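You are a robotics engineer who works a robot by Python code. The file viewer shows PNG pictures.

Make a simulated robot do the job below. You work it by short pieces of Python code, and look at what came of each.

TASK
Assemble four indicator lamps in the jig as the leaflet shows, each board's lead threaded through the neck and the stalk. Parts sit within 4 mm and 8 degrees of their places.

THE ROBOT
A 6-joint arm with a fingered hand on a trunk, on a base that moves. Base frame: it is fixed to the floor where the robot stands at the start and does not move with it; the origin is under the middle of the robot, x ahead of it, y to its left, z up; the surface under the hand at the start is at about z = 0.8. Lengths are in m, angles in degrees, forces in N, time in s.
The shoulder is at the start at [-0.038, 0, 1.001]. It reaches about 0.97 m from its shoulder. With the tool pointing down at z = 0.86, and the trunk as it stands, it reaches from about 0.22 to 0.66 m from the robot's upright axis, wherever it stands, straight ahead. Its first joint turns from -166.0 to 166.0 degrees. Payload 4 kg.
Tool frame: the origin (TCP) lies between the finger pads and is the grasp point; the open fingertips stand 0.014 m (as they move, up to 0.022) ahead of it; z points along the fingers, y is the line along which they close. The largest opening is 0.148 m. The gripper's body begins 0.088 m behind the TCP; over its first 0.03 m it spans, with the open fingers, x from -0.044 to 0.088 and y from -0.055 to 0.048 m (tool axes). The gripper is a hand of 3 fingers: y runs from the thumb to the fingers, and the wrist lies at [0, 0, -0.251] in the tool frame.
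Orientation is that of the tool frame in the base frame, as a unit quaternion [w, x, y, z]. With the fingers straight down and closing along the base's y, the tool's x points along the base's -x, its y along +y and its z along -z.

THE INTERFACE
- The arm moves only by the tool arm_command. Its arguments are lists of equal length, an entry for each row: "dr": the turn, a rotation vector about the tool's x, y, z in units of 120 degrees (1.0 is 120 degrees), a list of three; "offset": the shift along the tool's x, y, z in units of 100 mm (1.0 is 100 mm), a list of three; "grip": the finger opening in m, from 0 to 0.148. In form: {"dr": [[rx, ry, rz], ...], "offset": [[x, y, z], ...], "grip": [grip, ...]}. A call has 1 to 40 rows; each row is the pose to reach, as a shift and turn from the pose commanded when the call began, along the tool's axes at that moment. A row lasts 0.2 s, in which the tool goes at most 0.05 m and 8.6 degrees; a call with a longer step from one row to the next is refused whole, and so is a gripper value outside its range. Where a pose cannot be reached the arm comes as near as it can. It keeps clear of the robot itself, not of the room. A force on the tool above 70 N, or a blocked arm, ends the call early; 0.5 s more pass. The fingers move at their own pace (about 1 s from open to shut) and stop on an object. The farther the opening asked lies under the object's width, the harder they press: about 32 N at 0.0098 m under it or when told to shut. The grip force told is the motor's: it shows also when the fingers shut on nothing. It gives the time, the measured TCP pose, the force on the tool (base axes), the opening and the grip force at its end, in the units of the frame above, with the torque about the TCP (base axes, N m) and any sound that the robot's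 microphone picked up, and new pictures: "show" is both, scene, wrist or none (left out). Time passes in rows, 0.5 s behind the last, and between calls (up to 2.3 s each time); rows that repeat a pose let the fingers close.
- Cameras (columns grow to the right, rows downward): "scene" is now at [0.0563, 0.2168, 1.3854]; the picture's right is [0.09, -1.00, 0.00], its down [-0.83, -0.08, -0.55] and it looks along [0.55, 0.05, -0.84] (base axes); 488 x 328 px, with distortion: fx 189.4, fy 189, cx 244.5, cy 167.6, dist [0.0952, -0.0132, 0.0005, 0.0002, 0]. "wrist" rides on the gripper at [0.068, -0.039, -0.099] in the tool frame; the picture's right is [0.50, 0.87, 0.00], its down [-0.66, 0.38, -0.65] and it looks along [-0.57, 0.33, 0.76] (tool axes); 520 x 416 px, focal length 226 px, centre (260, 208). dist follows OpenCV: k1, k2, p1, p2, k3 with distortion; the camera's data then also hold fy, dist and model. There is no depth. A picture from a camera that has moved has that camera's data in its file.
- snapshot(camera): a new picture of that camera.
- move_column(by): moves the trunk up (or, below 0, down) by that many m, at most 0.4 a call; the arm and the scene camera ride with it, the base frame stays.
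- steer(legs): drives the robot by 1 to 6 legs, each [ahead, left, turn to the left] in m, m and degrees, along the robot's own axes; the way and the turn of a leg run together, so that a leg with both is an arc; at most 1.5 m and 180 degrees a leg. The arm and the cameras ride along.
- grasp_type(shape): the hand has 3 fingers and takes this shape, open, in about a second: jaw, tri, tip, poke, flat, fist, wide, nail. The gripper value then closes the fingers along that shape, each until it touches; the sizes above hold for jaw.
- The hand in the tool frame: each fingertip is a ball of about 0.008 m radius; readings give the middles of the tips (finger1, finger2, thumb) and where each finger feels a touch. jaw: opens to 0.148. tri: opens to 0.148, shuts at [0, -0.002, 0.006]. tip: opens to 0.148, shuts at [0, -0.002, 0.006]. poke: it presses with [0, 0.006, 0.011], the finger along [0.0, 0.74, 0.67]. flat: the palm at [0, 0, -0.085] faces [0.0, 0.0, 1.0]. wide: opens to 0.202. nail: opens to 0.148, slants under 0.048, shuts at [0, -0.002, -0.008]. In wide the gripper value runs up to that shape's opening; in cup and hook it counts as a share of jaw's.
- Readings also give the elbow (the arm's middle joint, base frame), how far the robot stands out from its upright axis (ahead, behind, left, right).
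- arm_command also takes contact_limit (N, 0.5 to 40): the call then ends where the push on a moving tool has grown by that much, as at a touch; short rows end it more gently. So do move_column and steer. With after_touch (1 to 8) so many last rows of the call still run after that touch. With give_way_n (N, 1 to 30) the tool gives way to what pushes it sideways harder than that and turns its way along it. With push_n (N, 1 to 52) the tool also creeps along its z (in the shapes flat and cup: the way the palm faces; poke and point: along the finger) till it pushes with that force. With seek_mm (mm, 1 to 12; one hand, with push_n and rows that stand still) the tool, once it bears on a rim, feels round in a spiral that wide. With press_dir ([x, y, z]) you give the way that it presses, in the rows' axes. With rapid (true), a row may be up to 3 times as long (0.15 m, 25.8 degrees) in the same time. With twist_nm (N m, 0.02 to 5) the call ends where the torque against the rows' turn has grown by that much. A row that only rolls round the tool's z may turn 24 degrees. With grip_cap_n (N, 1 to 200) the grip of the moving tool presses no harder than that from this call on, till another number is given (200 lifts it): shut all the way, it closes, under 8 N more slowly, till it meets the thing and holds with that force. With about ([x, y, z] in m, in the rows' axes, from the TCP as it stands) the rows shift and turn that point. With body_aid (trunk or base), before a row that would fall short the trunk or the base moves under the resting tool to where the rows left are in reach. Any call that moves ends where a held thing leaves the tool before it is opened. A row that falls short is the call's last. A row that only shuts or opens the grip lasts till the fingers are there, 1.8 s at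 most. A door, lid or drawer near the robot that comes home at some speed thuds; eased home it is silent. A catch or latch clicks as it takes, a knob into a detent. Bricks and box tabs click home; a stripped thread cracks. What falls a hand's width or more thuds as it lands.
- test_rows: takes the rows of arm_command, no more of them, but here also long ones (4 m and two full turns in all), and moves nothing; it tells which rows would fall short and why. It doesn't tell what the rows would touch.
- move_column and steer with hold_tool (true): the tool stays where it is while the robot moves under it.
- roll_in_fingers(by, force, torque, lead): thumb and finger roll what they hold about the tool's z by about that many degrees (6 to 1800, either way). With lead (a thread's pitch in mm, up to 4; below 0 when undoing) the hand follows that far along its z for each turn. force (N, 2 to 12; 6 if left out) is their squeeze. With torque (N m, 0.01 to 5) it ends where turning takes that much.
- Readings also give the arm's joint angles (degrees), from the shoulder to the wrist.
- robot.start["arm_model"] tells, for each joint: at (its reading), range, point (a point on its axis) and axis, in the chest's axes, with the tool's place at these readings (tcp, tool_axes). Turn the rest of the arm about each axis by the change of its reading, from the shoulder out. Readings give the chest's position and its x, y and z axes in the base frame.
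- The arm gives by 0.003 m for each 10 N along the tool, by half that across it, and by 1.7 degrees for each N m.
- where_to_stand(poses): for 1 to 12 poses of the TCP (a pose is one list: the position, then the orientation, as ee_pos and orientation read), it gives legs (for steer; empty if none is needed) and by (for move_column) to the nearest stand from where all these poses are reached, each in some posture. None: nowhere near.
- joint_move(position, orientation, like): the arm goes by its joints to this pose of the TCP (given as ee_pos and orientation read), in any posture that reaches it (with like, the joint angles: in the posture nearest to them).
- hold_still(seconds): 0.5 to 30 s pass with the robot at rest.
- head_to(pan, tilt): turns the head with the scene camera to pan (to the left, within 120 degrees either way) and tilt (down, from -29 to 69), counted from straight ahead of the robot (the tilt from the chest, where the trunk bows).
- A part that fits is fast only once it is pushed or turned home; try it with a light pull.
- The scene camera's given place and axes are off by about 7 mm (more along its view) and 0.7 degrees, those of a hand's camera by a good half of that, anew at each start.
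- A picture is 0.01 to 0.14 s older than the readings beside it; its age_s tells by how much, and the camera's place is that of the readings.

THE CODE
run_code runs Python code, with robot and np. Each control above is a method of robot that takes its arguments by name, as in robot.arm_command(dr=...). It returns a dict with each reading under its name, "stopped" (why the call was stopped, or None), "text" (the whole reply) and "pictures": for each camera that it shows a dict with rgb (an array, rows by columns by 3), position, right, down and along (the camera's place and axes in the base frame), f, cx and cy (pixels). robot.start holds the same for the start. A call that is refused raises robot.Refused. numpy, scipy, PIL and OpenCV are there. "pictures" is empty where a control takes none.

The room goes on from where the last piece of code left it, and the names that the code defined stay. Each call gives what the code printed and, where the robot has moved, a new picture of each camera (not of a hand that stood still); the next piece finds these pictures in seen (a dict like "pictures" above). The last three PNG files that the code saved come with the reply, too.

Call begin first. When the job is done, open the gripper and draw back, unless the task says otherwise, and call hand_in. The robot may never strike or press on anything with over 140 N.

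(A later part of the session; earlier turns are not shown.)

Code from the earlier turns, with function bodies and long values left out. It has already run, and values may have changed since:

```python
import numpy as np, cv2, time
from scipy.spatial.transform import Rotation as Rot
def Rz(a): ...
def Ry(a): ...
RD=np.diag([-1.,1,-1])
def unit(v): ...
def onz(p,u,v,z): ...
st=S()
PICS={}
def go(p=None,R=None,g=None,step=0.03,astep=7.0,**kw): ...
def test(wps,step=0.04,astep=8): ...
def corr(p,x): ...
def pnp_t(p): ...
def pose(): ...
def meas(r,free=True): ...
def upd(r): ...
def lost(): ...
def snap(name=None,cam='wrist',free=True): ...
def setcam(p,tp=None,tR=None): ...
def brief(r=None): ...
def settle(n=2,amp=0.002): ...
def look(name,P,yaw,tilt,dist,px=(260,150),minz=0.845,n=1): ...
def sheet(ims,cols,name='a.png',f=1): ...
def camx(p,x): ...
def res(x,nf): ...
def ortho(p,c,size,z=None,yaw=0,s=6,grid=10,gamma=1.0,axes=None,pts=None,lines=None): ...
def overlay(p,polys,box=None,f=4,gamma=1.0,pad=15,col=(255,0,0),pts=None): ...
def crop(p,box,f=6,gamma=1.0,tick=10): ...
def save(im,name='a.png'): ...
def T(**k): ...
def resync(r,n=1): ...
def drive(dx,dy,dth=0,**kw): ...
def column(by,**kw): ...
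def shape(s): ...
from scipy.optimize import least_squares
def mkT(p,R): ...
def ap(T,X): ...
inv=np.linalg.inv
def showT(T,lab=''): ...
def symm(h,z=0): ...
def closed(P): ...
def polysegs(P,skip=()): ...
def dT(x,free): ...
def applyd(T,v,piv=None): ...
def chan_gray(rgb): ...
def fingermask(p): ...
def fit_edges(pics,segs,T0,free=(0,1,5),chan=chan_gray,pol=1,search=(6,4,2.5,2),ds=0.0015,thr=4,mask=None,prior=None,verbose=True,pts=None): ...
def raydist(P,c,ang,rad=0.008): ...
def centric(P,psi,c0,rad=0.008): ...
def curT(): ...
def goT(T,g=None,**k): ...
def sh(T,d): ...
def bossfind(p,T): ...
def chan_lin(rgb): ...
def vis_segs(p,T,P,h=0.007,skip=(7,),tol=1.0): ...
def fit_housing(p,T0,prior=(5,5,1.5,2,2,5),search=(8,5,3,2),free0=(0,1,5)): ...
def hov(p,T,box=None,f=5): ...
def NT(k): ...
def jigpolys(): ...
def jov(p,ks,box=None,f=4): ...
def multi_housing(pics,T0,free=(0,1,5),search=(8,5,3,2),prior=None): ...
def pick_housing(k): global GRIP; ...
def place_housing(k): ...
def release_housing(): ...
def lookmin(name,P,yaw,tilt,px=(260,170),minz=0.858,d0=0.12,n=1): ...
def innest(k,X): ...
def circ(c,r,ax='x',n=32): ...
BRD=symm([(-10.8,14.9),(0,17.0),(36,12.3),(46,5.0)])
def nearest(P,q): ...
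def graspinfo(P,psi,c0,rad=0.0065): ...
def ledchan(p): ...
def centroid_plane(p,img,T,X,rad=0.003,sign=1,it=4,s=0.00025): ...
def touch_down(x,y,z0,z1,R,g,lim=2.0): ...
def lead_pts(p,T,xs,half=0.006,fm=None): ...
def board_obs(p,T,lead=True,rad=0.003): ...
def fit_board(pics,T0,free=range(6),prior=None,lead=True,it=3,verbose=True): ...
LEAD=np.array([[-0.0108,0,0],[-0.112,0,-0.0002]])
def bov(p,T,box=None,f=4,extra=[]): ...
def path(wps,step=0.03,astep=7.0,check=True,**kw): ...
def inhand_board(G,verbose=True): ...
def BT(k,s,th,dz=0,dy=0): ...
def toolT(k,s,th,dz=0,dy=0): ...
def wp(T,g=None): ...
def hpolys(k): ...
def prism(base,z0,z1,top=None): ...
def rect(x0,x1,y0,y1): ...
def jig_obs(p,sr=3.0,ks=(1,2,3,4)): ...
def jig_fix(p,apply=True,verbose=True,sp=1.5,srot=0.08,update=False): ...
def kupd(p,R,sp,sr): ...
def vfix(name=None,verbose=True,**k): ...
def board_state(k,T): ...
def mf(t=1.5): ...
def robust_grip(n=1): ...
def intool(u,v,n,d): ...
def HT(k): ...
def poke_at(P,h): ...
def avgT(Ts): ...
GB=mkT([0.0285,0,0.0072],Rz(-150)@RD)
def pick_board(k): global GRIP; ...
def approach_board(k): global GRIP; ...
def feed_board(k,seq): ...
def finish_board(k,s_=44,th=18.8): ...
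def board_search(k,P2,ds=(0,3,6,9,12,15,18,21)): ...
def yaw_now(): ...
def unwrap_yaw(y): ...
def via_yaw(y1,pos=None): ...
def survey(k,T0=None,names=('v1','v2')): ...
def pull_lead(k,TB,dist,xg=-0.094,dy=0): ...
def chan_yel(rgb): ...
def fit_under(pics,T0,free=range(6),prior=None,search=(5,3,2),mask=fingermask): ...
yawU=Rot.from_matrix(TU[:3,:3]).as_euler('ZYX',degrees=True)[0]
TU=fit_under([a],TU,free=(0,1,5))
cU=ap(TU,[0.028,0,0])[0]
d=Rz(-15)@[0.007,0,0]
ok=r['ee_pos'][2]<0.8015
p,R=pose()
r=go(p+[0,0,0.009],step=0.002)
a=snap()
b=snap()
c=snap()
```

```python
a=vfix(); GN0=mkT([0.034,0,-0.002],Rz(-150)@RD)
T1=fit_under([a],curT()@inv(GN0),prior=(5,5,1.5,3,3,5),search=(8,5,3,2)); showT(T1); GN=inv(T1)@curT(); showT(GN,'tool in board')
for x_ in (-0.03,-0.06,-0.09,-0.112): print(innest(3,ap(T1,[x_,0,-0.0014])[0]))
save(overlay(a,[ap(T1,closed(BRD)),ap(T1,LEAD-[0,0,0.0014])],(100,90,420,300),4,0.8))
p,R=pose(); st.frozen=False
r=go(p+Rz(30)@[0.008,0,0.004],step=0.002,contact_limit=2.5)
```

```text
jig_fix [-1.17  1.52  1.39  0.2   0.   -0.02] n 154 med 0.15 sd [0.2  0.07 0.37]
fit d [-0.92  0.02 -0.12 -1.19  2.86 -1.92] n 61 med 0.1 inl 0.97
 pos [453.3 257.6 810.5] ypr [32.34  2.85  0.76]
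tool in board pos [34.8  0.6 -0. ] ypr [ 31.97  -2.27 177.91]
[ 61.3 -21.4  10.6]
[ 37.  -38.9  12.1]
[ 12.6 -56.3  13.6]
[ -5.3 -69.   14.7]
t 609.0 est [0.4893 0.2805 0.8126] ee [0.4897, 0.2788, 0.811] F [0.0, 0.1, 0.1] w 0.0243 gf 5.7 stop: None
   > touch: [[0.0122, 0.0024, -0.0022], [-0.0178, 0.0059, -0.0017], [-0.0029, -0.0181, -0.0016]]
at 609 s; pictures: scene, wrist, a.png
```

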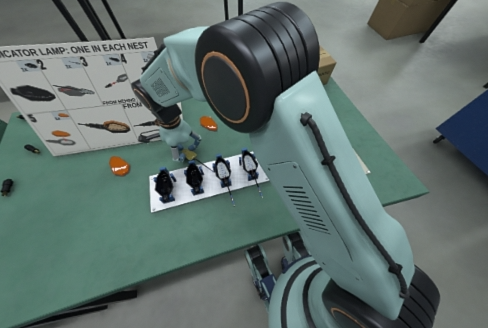

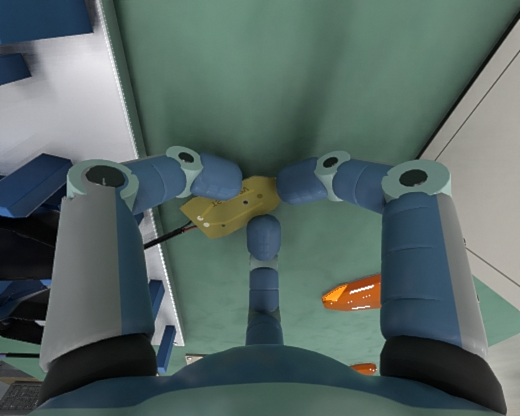

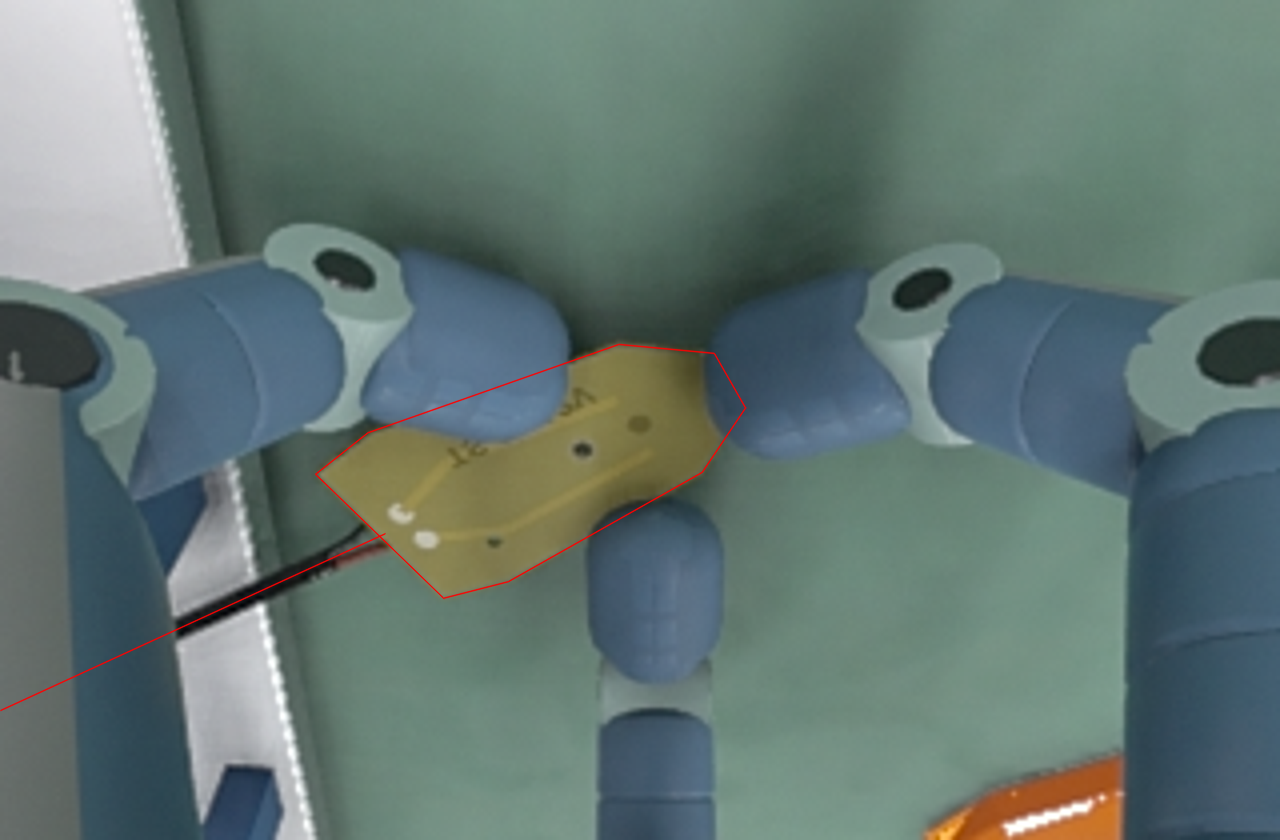

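```python
def held3(r=None):
    r=r or st.r; t=r.get('touch'); return t is not None and all(x is not None for x in t)
def check_under():
    a=snap(); T1=fit_under([a],curT()@inv(GN),prior=(5,5,1.5,3,3,5),search=(5,3,2)); G=inv(T1)@curT(); showT(G,'   tool in board'); return a,T1
p,R=pose(); go(p+Rz(32)@[0.012,0,0.002],step=0.002,contact_limit=2.5,quiet=True); assert held3()
p,R=pose(); go(p+[0,0,0.012],step=0.002,contact_limit=2.5,quiet=True); mf(3); assert held3(); a,T1=check_under()
mf(5); a,T1=check_under()
save(overlay(a,[ap(T1,closed(BRD)),ap(T1,LEAD-[0,0,0.0014])],(100,90,420,300),4,0.8))
```

```text
mean F (nest axes) [-0.08  0.12 -0.07] w 0.0243 touch [[0.011, 0.0023, -0.0021], [-0.0174, 0.0058, -0.003], [-0.0028, -0.0184, -0.002]]
fit d [ 0.24 -0.29 -0.19 -0.33  0.3   0.45] n 62 med 0.11 inl 0.95
   tool in board pos [34.7  0.7  0.4] ypr [ 31.54  -2.71 177.8 ]
   mean F (nest axes) [ 0.11  0.08 -0.09] w 0.0243 touch [[0.0127, 0.0024, -0.0022], [-0.0174, 0.0068, -0.0016], [-0.0029, -0.0181, -0.0022]]
fit d [ 0.24 -0.24 -0.15 -0.27  0.23  0.49] n 62 med 0.11 inl 0.95
   tool in board pos [34.7  0.7  0.3] ypr [ 31.49  -2.63 177.84]
at 620 s; pictures: scene, wrist, a.png
```

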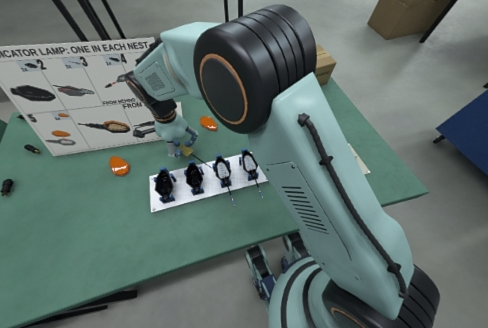

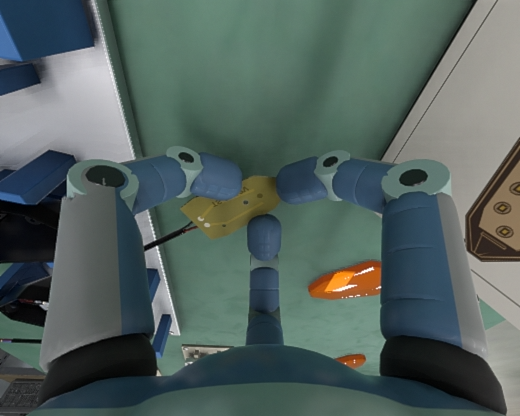

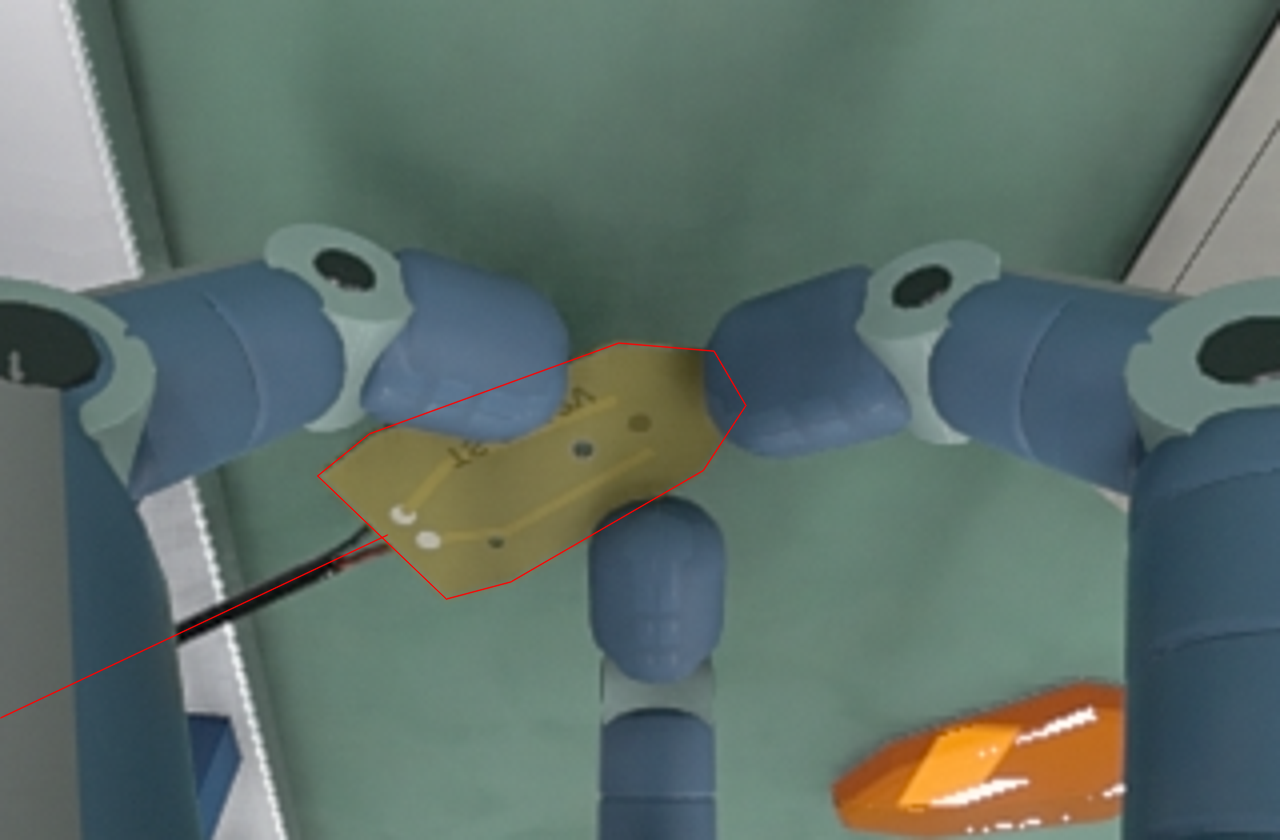

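```python
p,R=pose()
print(test([(p+[0,0,0.05],None,None),([0.42,0.40,0.876],None,None),([0.30,0.53,0.876],Rz(-50)@RD,None),([0.24,0.54,0.876],Rz(25)@RD,None),([0.17,0.54,0.80],None,None)]))
go(p+[0,0,0.05],step=0.005,contact_limit=2.5,quiet=True); assert held3(); check_under()
path([([0.42,0.40,0.876],None,None),([0.30,0.53,0.876],Rz(-50)@RD,None)],step=0.015,astep=4,quiet=True); assert held3()
go([0.24,0.54,0.876],Rz(25)@RD,step=0.015,astep=4,quiet=True); assert held3()
go([0.21,0.54,0.83],step=0.008,quiet=True); assert held3(); snap(); settle(1)
a,T1=check_under(); PICS['e1']=a; showT(T1)
save(crop(a,(0,0,520,416),2.5,0.8,20))
```

```text
every row is in reach
fingertips at the last pose, as now bent (base frame): [[0.155, 0.541, 0.81], [0.183, 0.557, 0.809], [0.18, 0.521, 0.809]]
fit d [ 0.33 -0.35 -0.22 -0.33  0.43  0.68] n 63 med 0.11 inl 0.94
   tool in board pos [34.7  0.7  0.5] ypr [ 31.31  -2.78 177.69]
fit d [ 0.09  0.67 -0.26  0.31 -0.42  1.08] n 60 med 0.12 inl 0.98
   tool in board pos [34.8  0.7  0.5] ypr [ 30.91  -2.83 178.07]
 pos [243.9 537.3 831.7] ypr [173.72   3.31   0.27]
at 635 s; pictures: scene, wrist, a.png
```

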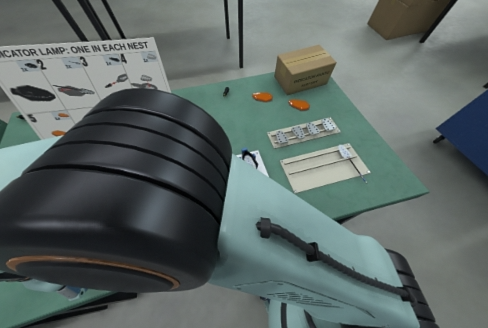

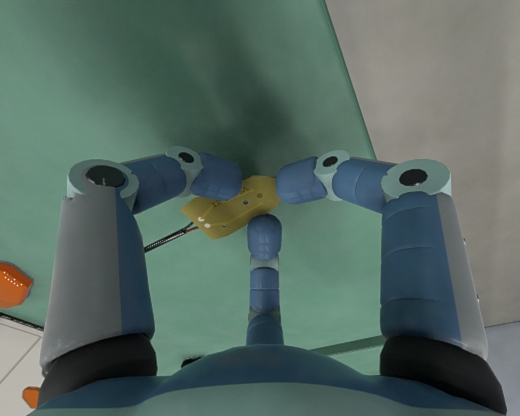

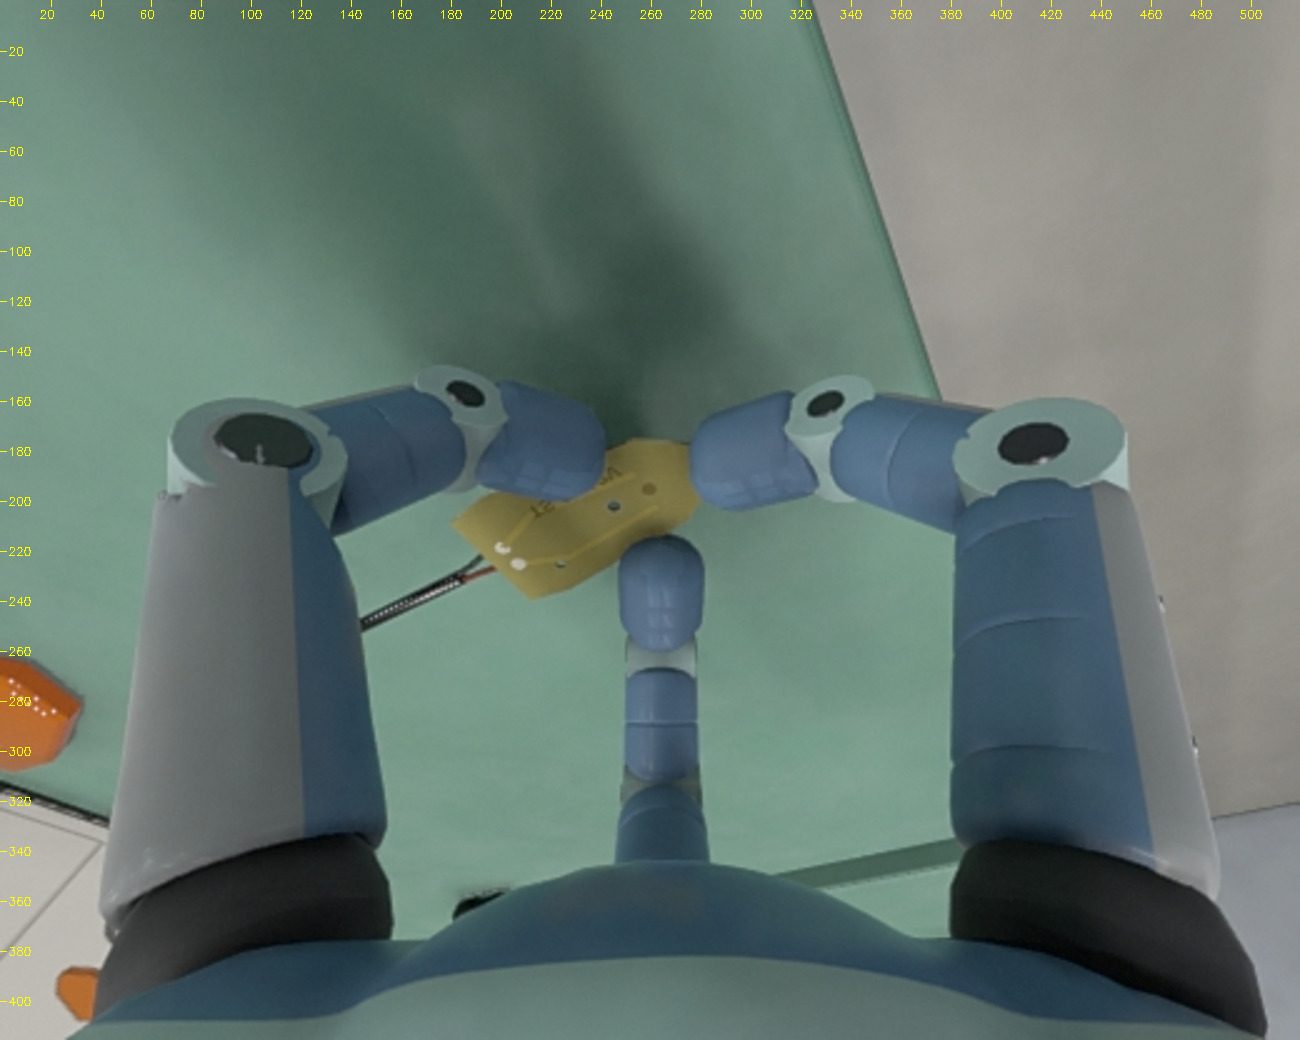

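```python
E0,E1=[onz(a,u/2.5-0.5,v/2.5-0.5,0.799) for u,v in ((814,2),(941,398))]; et=unit(E1-E0); EY=np.degrees(np.arctan2(et[1],et[0]))-90; print(E0,E1,EY)
RE=Rz(EY); EP=E0+et*((0.54-E0[1])/et[1]); EP[2]=0.8; print(EP)
GN=inv(T1)@curT()
Rb=Rz(EY+180); Tb=mkT(EP+RE@[0.025,0,0]+[0,0,0.002],Rb)
Rt=Rz(EY+180+np.degrees(np.arctan2(GN[1,0],GN[0,0]))-180)@RD; pt=ap(Tb,GN[:3,3])[0]; print(pt)
go([pt[0],pt[1],0.815],Rt,step=0.008,quiet=True); assert held3(); snap(); settle(1); go([pt[0],pt[1],0.81],quiet=True); a,T1=check_under()
print('edge at board x',(ap(inv(T1),EP)[0]*1e3).round(1))
save(overlay(a,[ap(T1,closed(BRD)),np.array([EP-et*0.08,EP+et*0.1])],(100,20,420,330),3,0.8))
```

```text
[0.1434 0.4923 0.799 ] [0.1486 0.5795 0.799 ] -3.4229137166711325
[0.1462 0.54   0.8   ]
[0.1364 0.5399 0.8025]
fit d [-0.12 -0.11  0.27 -0.03 -0.06  0.  ] n 58 med 0.12 inl 1.0
   tool in board pos [34.7  0.5  0.2] ypr [ 30.91  -2.87 178.01]
edge at board x [ 25.8  -0.4 -10.5]
at 639 s; pictures: scene, wrist, a.png
```

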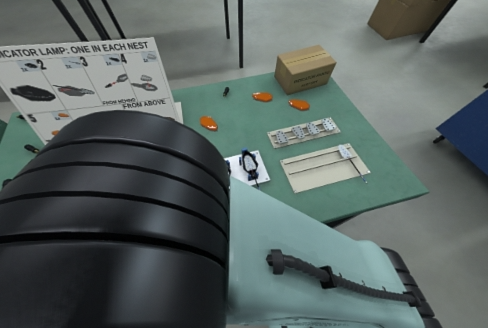

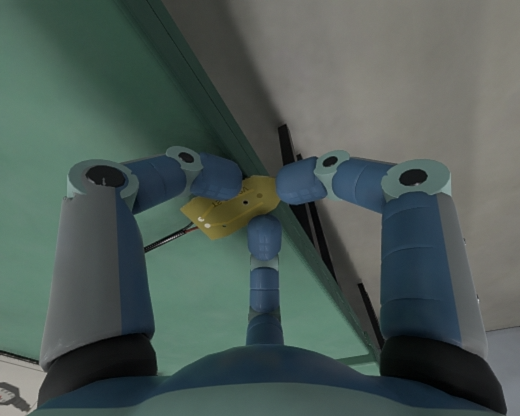

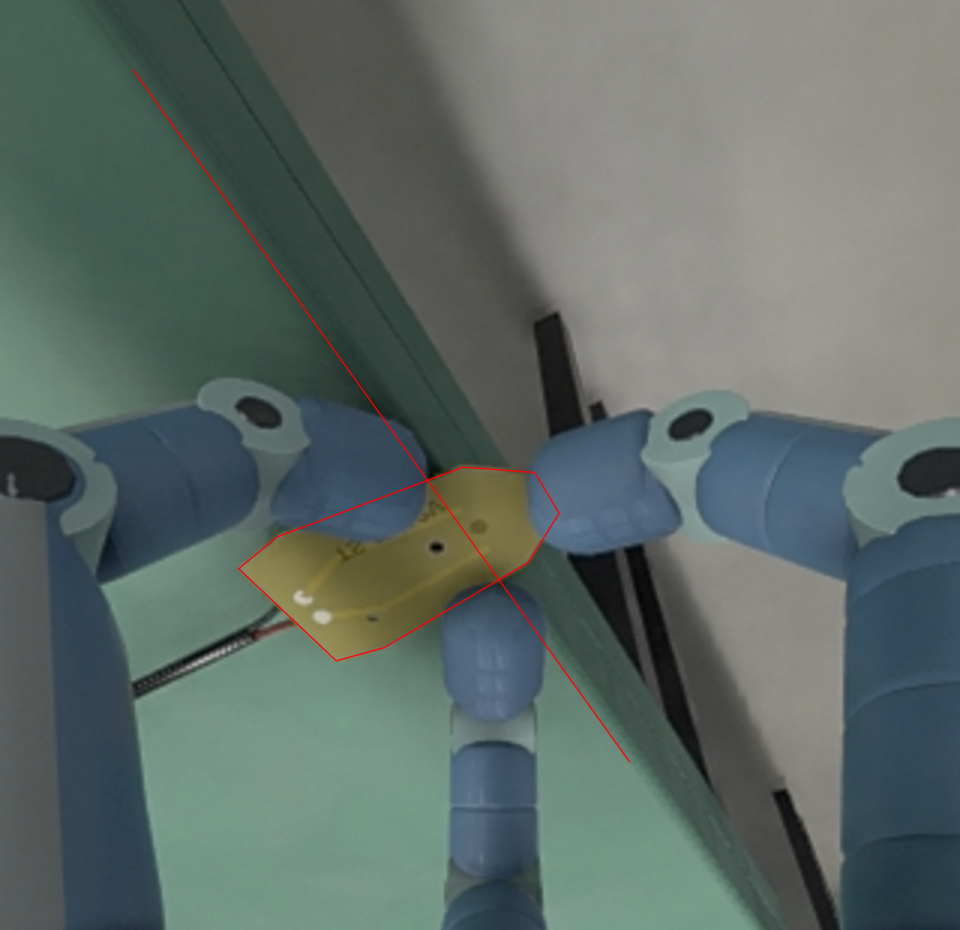

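```python
p,R=pose()
r=go([p[0],p[1],0.797],step=0.001,contact_limit=2)
p,R=pose(); path([(p,None,0.030,2),(p,None,0.036,2),(p,None,0.044,2)]); a=snap()
go(p+[0,0,0.03],step=0.004,quiet=True); snap(); settle(1); b=snap('e2')
TU=fit_under([b],Tb,free=(0,1,5),search=(8,5,3,2)); showT(TU); print('edge at board x',(ap(inv(TU),EP)[0]*1e3).round(1))
sheet([crop(a,(100,90,420,300),3,0.8,20),overlay(b,[ap(TU,closed(BRD)),np.array([EP-et*0.08,EP+et*0.1])],(100,60,420,270),3,0.8)],2)
```

```text
t 642.7 est [0.137  0.5401 0.7985] ee [0.137, 0.5401, 0.7985] F [-0.5, 0.6, 0.4] w 0.0243 gf 5.2 stop: stopped in row 14: the force on the tool changed by as much as was asked; the commanded pose now lies on the row's line, as far along as the tool got
   > touch: [[0.0104, 0.003, -0.0018], [-0.016, 0.0062, -0.0022], [-0.003, -0.0185, -0.0021]]
   > stopped in row 14: the force on the tool changed by as much as was asked; the commanded pose now lies on the row's line, as far along as the tool got
t 645.2 est [0.137  0.5401 0.7985] ee [0.137, 0.5399, 0.7986] F [0.0, -0.6, 1.3] w 0.0415 gf 0.1 stop: None
   > mean force: [0.06, -0.15, 0.6]
   > touch: [-, -, [0.0002, -0.029, 0.0003]]
fit d [ 0.83 -1.    2.2 ] n 63 med 0.13 inl 0.98
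 pos [172.  537.5 802. ] ypr [178.78   0.     0.  ]
edge at board x [25.8 -1.9 -2. ]
at 648 s; pictures: scene, wrist, a.png
```

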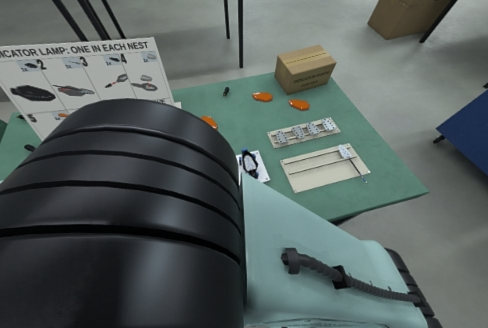

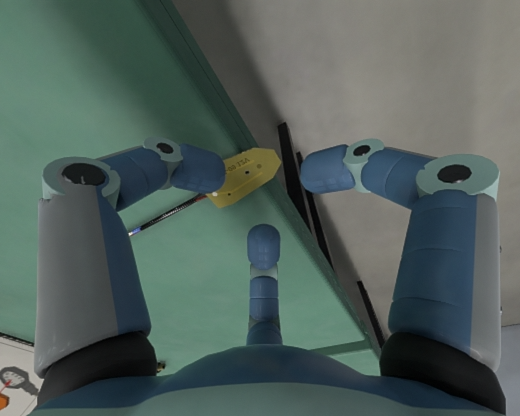

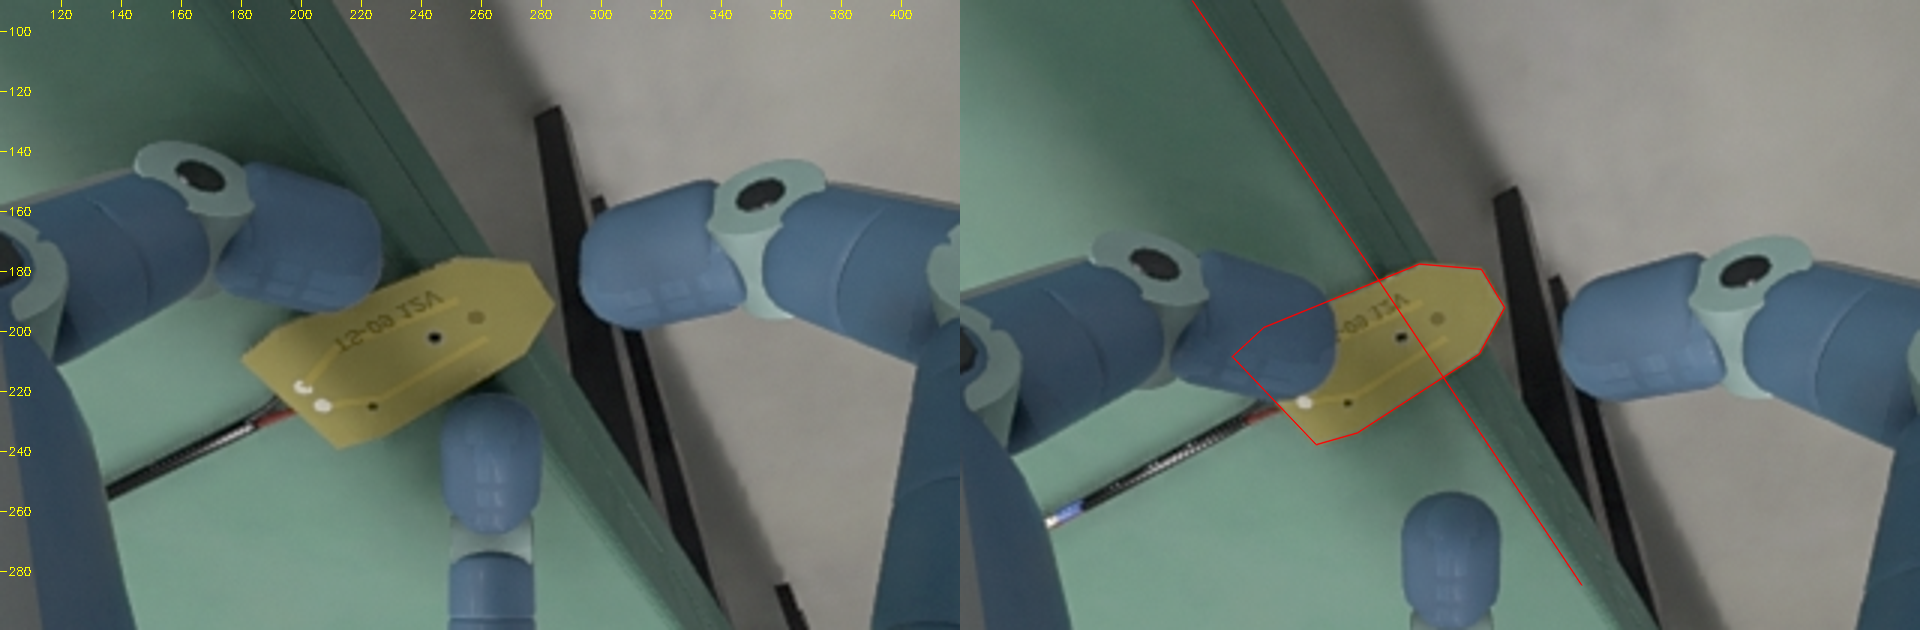

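```python
go(pose()[0]+[0.03,0,0.10],quiet=True)
AM=robot.start['arm_model']; JI=[0,1,3,4,5,6]
def fk(q,chest):
    T=np.eye(4)
    for j,a in zip(JI,q):
        R=Rot.from_rotvec(np.array(AM['axis'][j])*np.radians(a-AM['at'][j])).as_matrix(); P=np.array(AM['point'][j]); T=T@mkT(P-R@P,R)
    return chest@T@mkT(AM['tcp'],Rot.from_matrix(np.array(AM['tool_axes']).T).as_matrix())
def chest_now(): return mkT(st.r['chest position'],Rot.from_matrix(np.array(st.r['chest axes']).T).as_matrix())
def chest_at(bx,by,h=0,ch=None):
    c=chest_now() if ch is None else ch; b=st.r['robot x, y, heading']; B0=mkT([b[0],b[1],0],Rz(b[2])); return mkT([bx,by,0],Rz(h))@inv(B0)@c
LO=np.array([AM['range'][j][0] for j in JI]);HI=np.array([AM['range'][j][1] for j in JI])
def qnow(): return np.array(st.r['joint angles'])[JI]
def ik(T,q0,chest):
    def f(q):
        F=fk(q,chest); return np.r_[(F[:3,3]-T[:3,3])*1e3,Rot.from_matrix(F[:3,:3].T@T[:3,:3]).as_rotvec(degrees=True)*3]
    s=least_squares(f,np.clip(q0,LO+0.1,HI-0.1),bounds=(LO,HI)); return s.x,np.linalg.norm(s.fun)
showT(fk(qnow(),chest_now())); showT(curT())
yb_=-1.2
RHd=Rz(yb_)@Ry(-90)@Rz(-90)@RD; print(RHd)   # thumb down
RHu=RHd@Rz(180)
Pp=np.array([0.129,0.5385,0.80])
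for bx,by in ((-0.4,0.54),(-0.4,0.35),(-0.35,0.25),(-0.3,0.15),(-0.45,0.3),(-0.25,0.05),(-0.4,0.75)):
    ch=chest_at(bx,by); q,e=ik(mkT(Pp,RHd),[0,30,110,0,-50,0],ch); q2,e2=ik(mkT(Pp,RHu),np.r_[q[:5],q[5]+(180 if q[5]<0 else -180)],ch); print(bx,by,q.round(0),round(e,1),q2.round(0),round(e2,1))
```

```text
pos [166.5 539.8 928.9] ypr [-152.23   -0.06 -179.87]
 pos [167.7 540.2 929.3] ypr [-152.23    0.05 -179.87]
[[ 0.0209  0.      0.9998]
 [ 0.9998  0.     -0.0209]
 [-0.      1.     -0.    ]]
-0.4 0.54 [  -1.   50.  130.    2. -101.    0.] 0.0 [  -2.   51.  130.    5. -102. -172.] 22.6
-0.4 0.35 [-29.  52. 121.  30. -95.  -3.] 0.0 [-30.  51. 120.  31. -93. 172.] 12.7
-0.35 0.25 [-44.  54. 116.  45. -94.  -7.] 0.0 [-45.  54. 116.  45. -94. 172.] 3.6
-0.3 0.15 [-57.  58. 106.  57. -93. -13.] 0.0 [-57.  58. 106.  57. -93. 167.] 0.0
-0.45 0.3 [-31.  54. 108.  32. -86.  -9.] 0.0 [-31.  54. 108.  32. -86. 171.] 0.0
-0.25 0.05 [-68.  64.  91.  66. -92. -23.] 0.0 [-68.  64.  91.  66. -92. 157.] 0.0
-0.4 0.75 [ 31.  52. 120. -29. -94.   4.] 0.0 [  31.   52.  120.  -30.  -93. -172.] 10.6
at 649 s; pictures: scene, wrist
```

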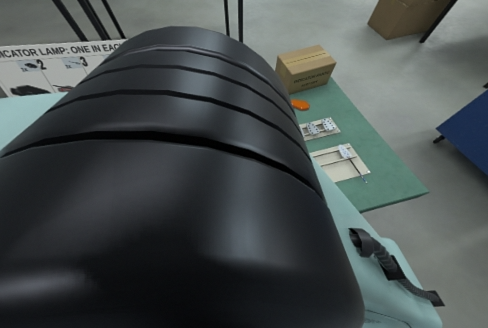

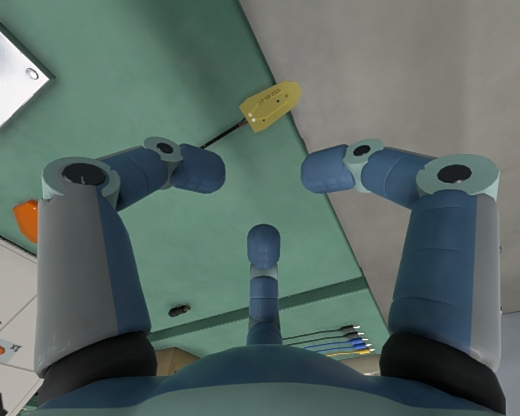

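```python
drive(-0.25,0.02)
shape('jaw'); go(g=0.04,quiet=True)
W=[([0.0,0.54,0.90],Ry(-45)@Rz(55)@RD,None),([0.06,0.54,0.83],RHu,None)]
print(test(W+[(Pp,None,None),(Pp+[-0.02,0,0.06],None,None),(None,RHu@Rz(-90),None),(None,RHd,None),(Pp,None,None)]))
path(W,step=0.02,astep=5); snap(); settle(2); a=snap('e3'); print(st.r['joint angles'])
T1=fit_under([a,PICS['e2']],TU,free=(0,1,2,5),search=(6,4,3,2)); showT(T1)
save(overlay(a,[ap(T1,closed(BRD)),np.array([EP-et*0.08,EP+et*0.1])],(100,60,420,330),4,0.8))
```

```text
t 651.5 est [-0.0821  0.5594  0.9298] ee [-0.082, 0.5598, 0.9308] F [0.4, -0.2, 0.2] w 0.0465 gf 0.0 stop: None
   base [-0.2511, 0.0438, 0.2]
t 652.4 est [-0.0821  0.5594  0.9298] ee [-0.0822, 0.5599, 0.9308] F [-0.2, -0.6, 0.4] w 0.1395 gf 0.1 stop: None
   tips [[0.0666, 0.0386, 0.007], [-0.068, 0.0398, 0.0071], [0.0003, -0.0787, 0.0068]]
Traceback (most recent call last):
  File "code89", line 5, in <module>
    print(test(W+[(Pp,None,None),(Pp+[-0.02,0,0.06],None,None),(None,RHu@Rz(-90),None),(None,RHd,None),(Pp,None,None)]))
          ~~~~^^^^^^^^^^^^^^^^^^^^^^^^^^^^^^^^^^^^^^^^^^^^^^^^^^^^^^^^^^^^^^^^^^^^^^^^^^^^^^^^^^^^^^^^^^^^^^^^^^^^^^^^^
Refused: dr must be a list of 1 to 40 entries
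at 655 s; pictures: scene, wrist
```

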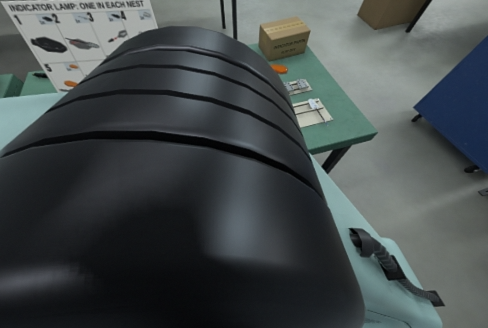

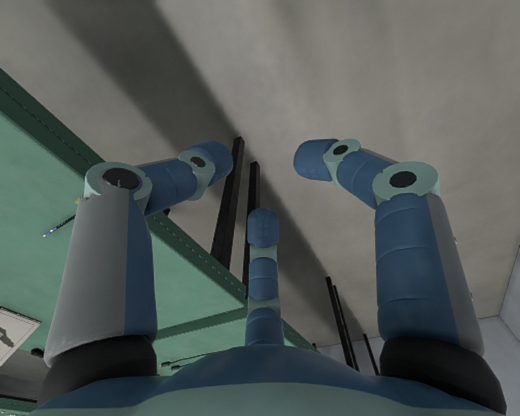

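```python
print(test(W+[(Pp,None,None)]))
path(W,step=0.02,astep=5); snap(); settle(2); a=snap('e3'); print(st.r['joint angles'])
print(test([(Pp+[-0.02,0,0.06],None,None),(None,RHu@Rz(-90),None),(None,RHd,None),(Pp,None,None)]))
T1=fit_under([a,PICS['e2']],TU,free=(0,1,2,5),search=(6,4,3,2)); showT(T1)
save(overlay(a,[ap(T1,closed(BRD)),np.array([EP-et*0.08,EP+et*0.1])],(100,60,420,330),4,0.8))
```

```text
every row is in reach
fingertips at the last pose, as now bent (base frame): [[0.135, 0.514, 0.785], [0.136, 0.562, 0.785], [0.135, 0.538, 0.827]]
t 659.7 est [0.06   0.5401 0.8296] ee [0.06, 0.5401, 0.8295] F [0.0, -0.1, -0.3] w 0.0388 gf 0.1 stop: None
[-75.6, 60.2, 0.0, 96.5, -106.4, 95.2, -22.2]
would fall short: row 22, 23, 24, 25, 26 (row 22: joint 6 at its end (1 is at the shoulder); short by 0.001 m and 4.0 degrees; another posture of the arm reaches the last pose; with body_aid the robot looks for a place from which the rows are in reach)
fingertips at the last pose, as now bent (base frame): [[0.137, 0.562, 0.814], [0.136, 0.514, 0.814], [0.136, 0.538, 0.772]]
fit d [-0.13 -0.13  0.39  0.18] n 143 med 0.13 inl 0.83
 pos [171.9 537.4 802.4] ypr [178.96   0.     0.  ]
at 662 s; pictures: scene, wrist, a.png
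```

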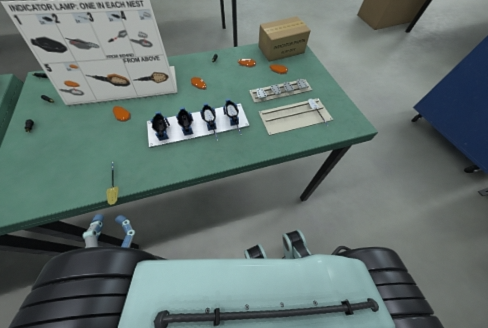

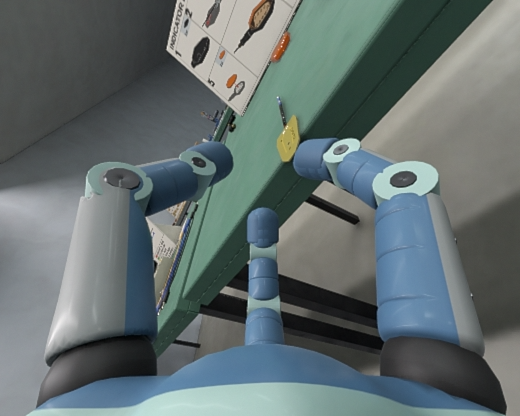

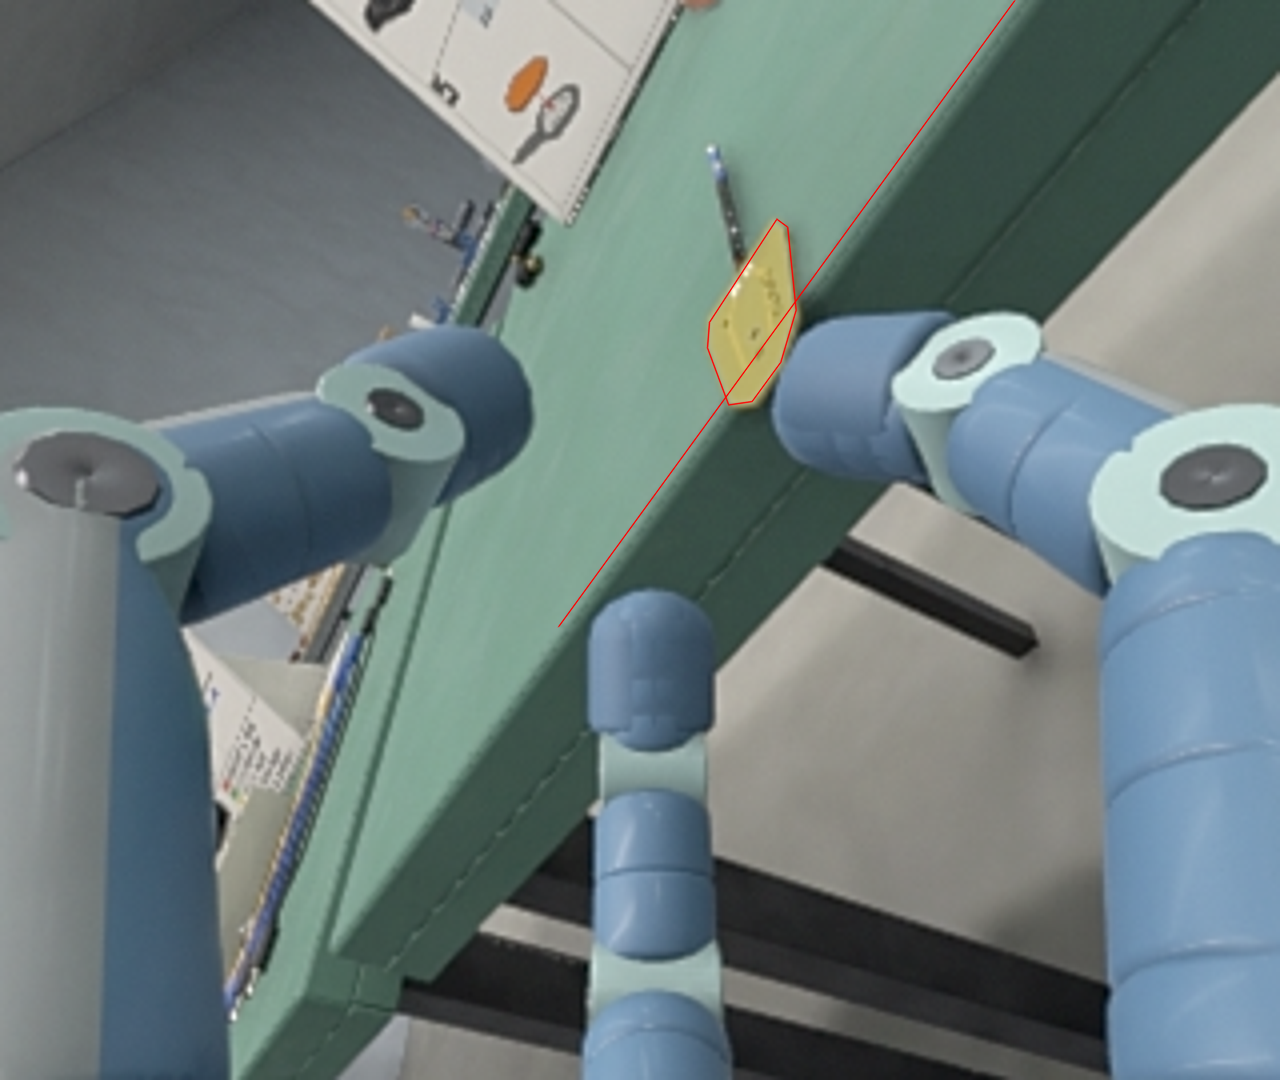

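```python
r=robot.snapshot(camera='wrist')
print(r['text'][:1500])
r2=robot.snapshot(camera='scene')
import inspect
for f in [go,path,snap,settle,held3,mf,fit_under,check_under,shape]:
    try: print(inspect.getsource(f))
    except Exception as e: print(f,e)
from PIL import Image
Image.fromarray(r['pictures']['wrist']['rgb']).resize((1040,832)).save('w.png')
Image.fromarray(r2['pictures']['scene']['rgb']).resize((976,656)).save('s.png')
```

```text
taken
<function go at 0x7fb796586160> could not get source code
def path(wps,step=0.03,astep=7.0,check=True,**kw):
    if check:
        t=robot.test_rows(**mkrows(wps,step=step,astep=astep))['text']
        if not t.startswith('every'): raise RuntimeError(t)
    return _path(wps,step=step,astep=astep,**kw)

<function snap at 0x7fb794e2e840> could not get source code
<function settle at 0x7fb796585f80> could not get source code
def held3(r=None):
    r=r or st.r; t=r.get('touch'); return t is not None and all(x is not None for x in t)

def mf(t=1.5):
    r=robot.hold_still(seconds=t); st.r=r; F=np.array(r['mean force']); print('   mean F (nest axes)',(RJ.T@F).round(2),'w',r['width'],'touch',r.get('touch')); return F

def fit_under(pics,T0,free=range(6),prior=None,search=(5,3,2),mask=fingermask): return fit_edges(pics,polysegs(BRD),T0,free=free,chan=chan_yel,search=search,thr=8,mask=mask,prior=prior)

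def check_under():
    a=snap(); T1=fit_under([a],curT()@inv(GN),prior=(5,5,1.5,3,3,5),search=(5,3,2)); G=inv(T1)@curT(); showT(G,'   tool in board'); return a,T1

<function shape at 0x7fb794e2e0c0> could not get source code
at 662 s; pictures: w.png, s.png
```

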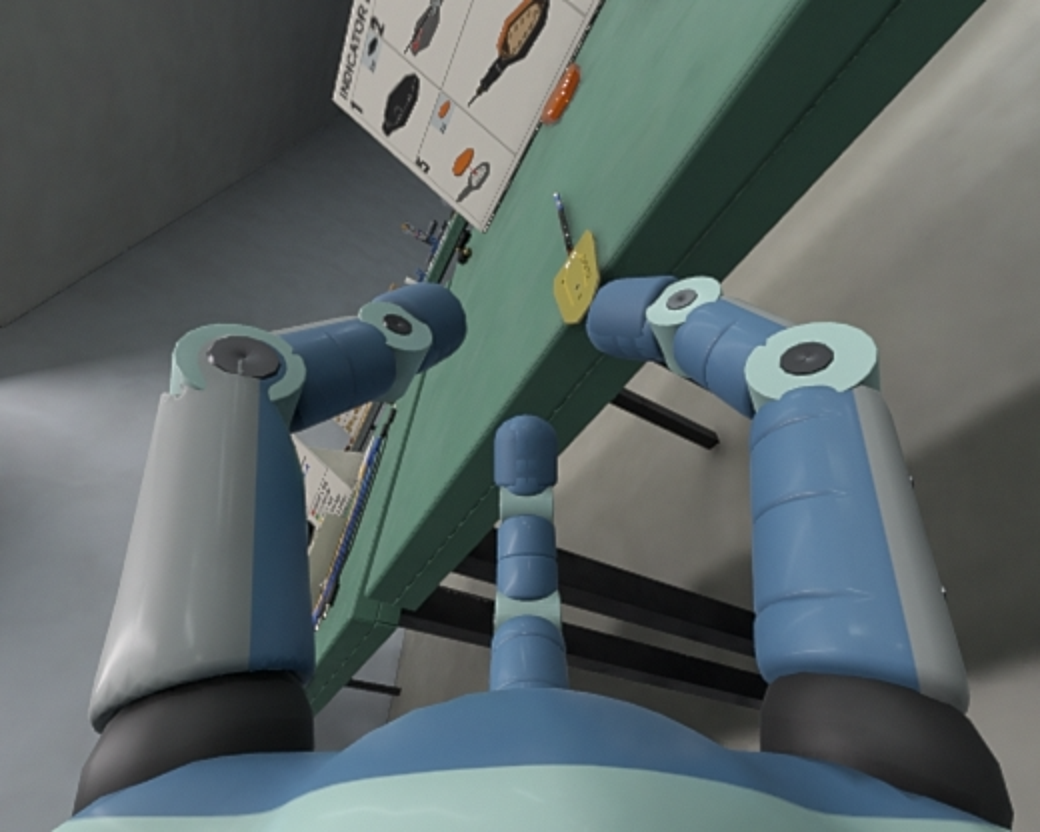

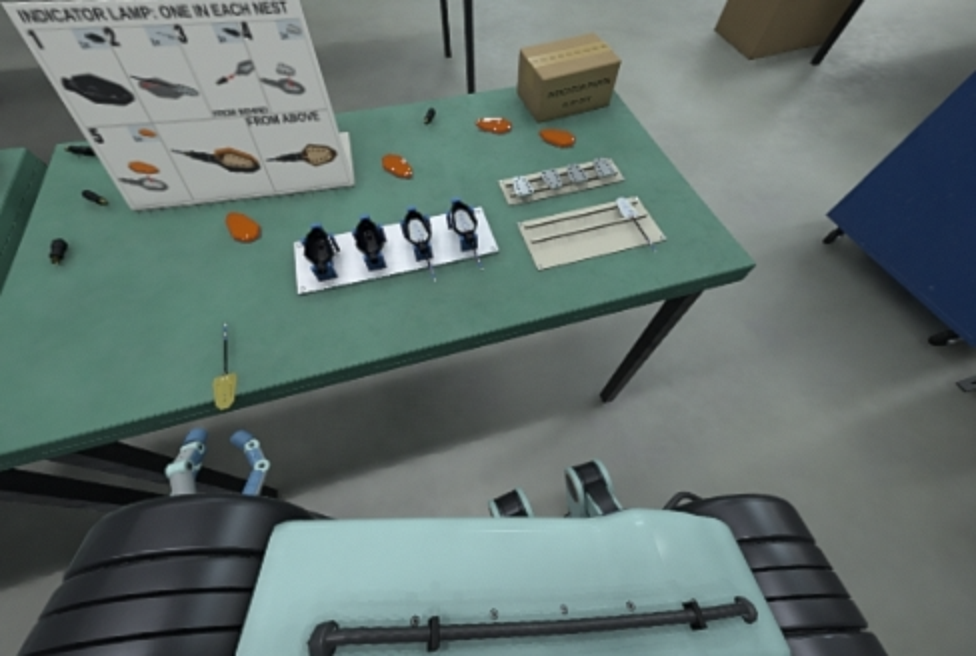

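```python
import types
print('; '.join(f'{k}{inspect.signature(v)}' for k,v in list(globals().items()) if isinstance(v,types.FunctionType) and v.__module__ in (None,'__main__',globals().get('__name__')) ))
print(RHu.round(3),RHd.round(3),Pp,pose(),st.frozen)
showT(TU,'TU'); showT(GN,'GN'); showT(GB,'GB')
print(st.r['text'])
```

```text
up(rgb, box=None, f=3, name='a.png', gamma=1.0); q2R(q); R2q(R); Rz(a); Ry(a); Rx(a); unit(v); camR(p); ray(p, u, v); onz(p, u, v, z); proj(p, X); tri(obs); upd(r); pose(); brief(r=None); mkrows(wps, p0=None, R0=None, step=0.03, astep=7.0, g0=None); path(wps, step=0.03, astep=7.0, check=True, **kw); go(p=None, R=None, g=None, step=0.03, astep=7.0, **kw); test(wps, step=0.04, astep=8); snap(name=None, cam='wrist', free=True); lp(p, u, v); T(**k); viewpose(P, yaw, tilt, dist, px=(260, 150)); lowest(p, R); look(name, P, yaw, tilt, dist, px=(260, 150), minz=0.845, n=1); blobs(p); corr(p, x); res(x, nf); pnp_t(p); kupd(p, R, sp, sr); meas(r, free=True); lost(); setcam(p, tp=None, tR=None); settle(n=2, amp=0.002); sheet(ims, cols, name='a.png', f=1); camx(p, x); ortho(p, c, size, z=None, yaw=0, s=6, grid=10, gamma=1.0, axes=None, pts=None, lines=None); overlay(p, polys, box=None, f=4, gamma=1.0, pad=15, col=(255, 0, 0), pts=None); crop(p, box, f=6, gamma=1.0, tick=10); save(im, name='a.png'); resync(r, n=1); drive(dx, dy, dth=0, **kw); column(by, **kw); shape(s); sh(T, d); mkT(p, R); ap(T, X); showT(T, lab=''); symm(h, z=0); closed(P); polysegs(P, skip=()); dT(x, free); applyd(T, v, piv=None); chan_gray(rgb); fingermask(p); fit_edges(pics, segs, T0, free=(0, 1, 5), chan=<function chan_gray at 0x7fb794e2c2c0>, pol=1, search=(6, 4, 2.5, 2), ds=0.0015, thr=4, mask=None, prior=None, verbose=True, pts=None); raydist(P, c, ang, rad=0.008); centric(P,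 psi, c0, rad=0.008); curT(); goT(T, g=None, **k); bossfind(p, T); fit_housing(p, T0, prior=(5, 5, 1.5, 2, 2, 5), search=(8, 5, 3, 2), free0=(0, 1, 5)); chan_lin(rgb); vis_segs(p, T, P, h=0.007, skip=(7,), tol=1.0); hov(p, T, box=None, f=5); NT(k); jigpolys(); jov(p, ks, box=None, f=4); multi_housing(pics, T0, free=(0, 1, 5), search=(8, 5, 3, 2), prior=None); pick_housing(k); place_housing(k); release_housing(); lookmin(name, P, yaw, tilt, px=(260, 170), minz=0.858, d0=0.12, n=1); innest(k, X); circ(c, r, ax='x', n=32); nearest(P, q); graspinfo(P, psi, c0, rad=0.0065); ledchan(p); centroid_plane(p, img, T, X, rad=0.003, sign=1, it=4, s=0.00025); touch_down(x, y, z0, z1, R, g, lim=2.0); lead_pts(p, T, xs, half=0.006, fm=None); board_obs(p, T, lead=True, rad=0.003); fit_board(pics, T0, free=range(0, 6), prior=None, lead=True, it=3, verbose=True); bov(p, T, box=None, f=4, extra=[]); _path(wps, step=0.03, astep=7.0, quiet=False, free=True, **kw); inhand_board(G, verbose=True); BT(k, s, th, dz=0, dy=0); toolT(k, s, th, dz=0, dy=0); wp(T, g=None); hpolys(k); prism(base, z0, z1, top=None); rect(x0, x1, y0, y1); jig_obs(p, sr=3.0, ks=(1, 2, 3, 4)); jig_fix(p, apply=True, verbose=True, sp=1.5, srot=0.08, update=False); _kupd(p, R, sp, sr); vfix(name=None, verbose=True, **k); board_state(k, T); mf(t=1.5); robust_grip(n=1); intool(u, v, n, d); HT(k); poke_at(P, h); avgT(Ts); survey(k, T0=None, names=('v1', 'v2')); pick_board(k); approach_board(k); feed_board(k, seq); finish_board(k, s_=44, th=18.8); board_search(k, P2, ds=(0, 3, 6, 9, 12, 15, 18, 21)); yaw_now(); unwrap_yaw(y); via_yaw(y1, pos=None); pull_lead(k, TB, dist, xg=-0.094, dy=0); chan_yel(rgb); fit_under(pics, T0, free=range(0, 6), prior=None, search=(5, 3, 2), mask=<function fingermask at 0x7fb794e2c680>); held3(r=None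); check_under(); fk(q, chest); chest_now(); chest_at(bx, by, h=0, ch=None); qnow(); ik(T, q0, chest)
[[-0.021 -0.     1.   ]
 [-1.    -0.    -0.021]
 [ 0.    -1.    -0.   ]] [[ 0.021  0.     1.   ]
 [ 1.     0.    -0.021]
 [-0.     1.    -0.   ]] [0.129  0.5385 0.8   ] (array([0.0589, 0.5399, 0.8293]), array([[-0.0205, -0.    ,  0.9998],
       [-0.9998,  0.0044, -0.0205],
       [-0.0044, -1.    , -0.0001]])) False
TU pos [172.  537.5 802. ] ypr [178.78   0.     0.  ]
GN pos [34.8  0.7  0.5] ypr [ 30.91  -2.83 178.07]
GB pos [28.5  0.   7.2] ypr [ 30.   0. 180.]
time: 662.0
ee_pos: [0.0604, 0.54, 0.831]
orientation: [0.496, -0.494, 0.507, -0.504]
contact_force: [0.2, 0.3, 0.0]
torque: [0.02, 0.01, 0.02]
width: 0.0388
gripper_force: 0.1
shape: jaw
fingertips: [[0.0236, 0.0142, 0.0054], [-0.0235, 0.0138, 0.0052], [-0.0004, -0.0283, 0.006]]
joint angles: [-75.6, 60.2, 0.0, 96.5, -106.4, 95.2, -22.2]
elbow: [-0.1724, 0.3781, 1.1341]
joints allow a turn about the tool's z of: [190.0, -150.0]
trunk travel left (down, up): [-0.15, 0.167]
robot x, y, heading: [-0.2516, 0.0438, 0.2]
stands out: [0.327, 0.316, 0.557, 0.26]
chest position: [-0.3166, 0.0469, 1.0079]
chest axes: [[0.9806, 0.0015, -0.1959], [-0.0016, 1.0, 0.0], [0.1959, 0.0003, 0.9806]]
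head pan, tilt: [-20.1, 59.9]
at 662 s; pictures: none, as the robot has not moved
```

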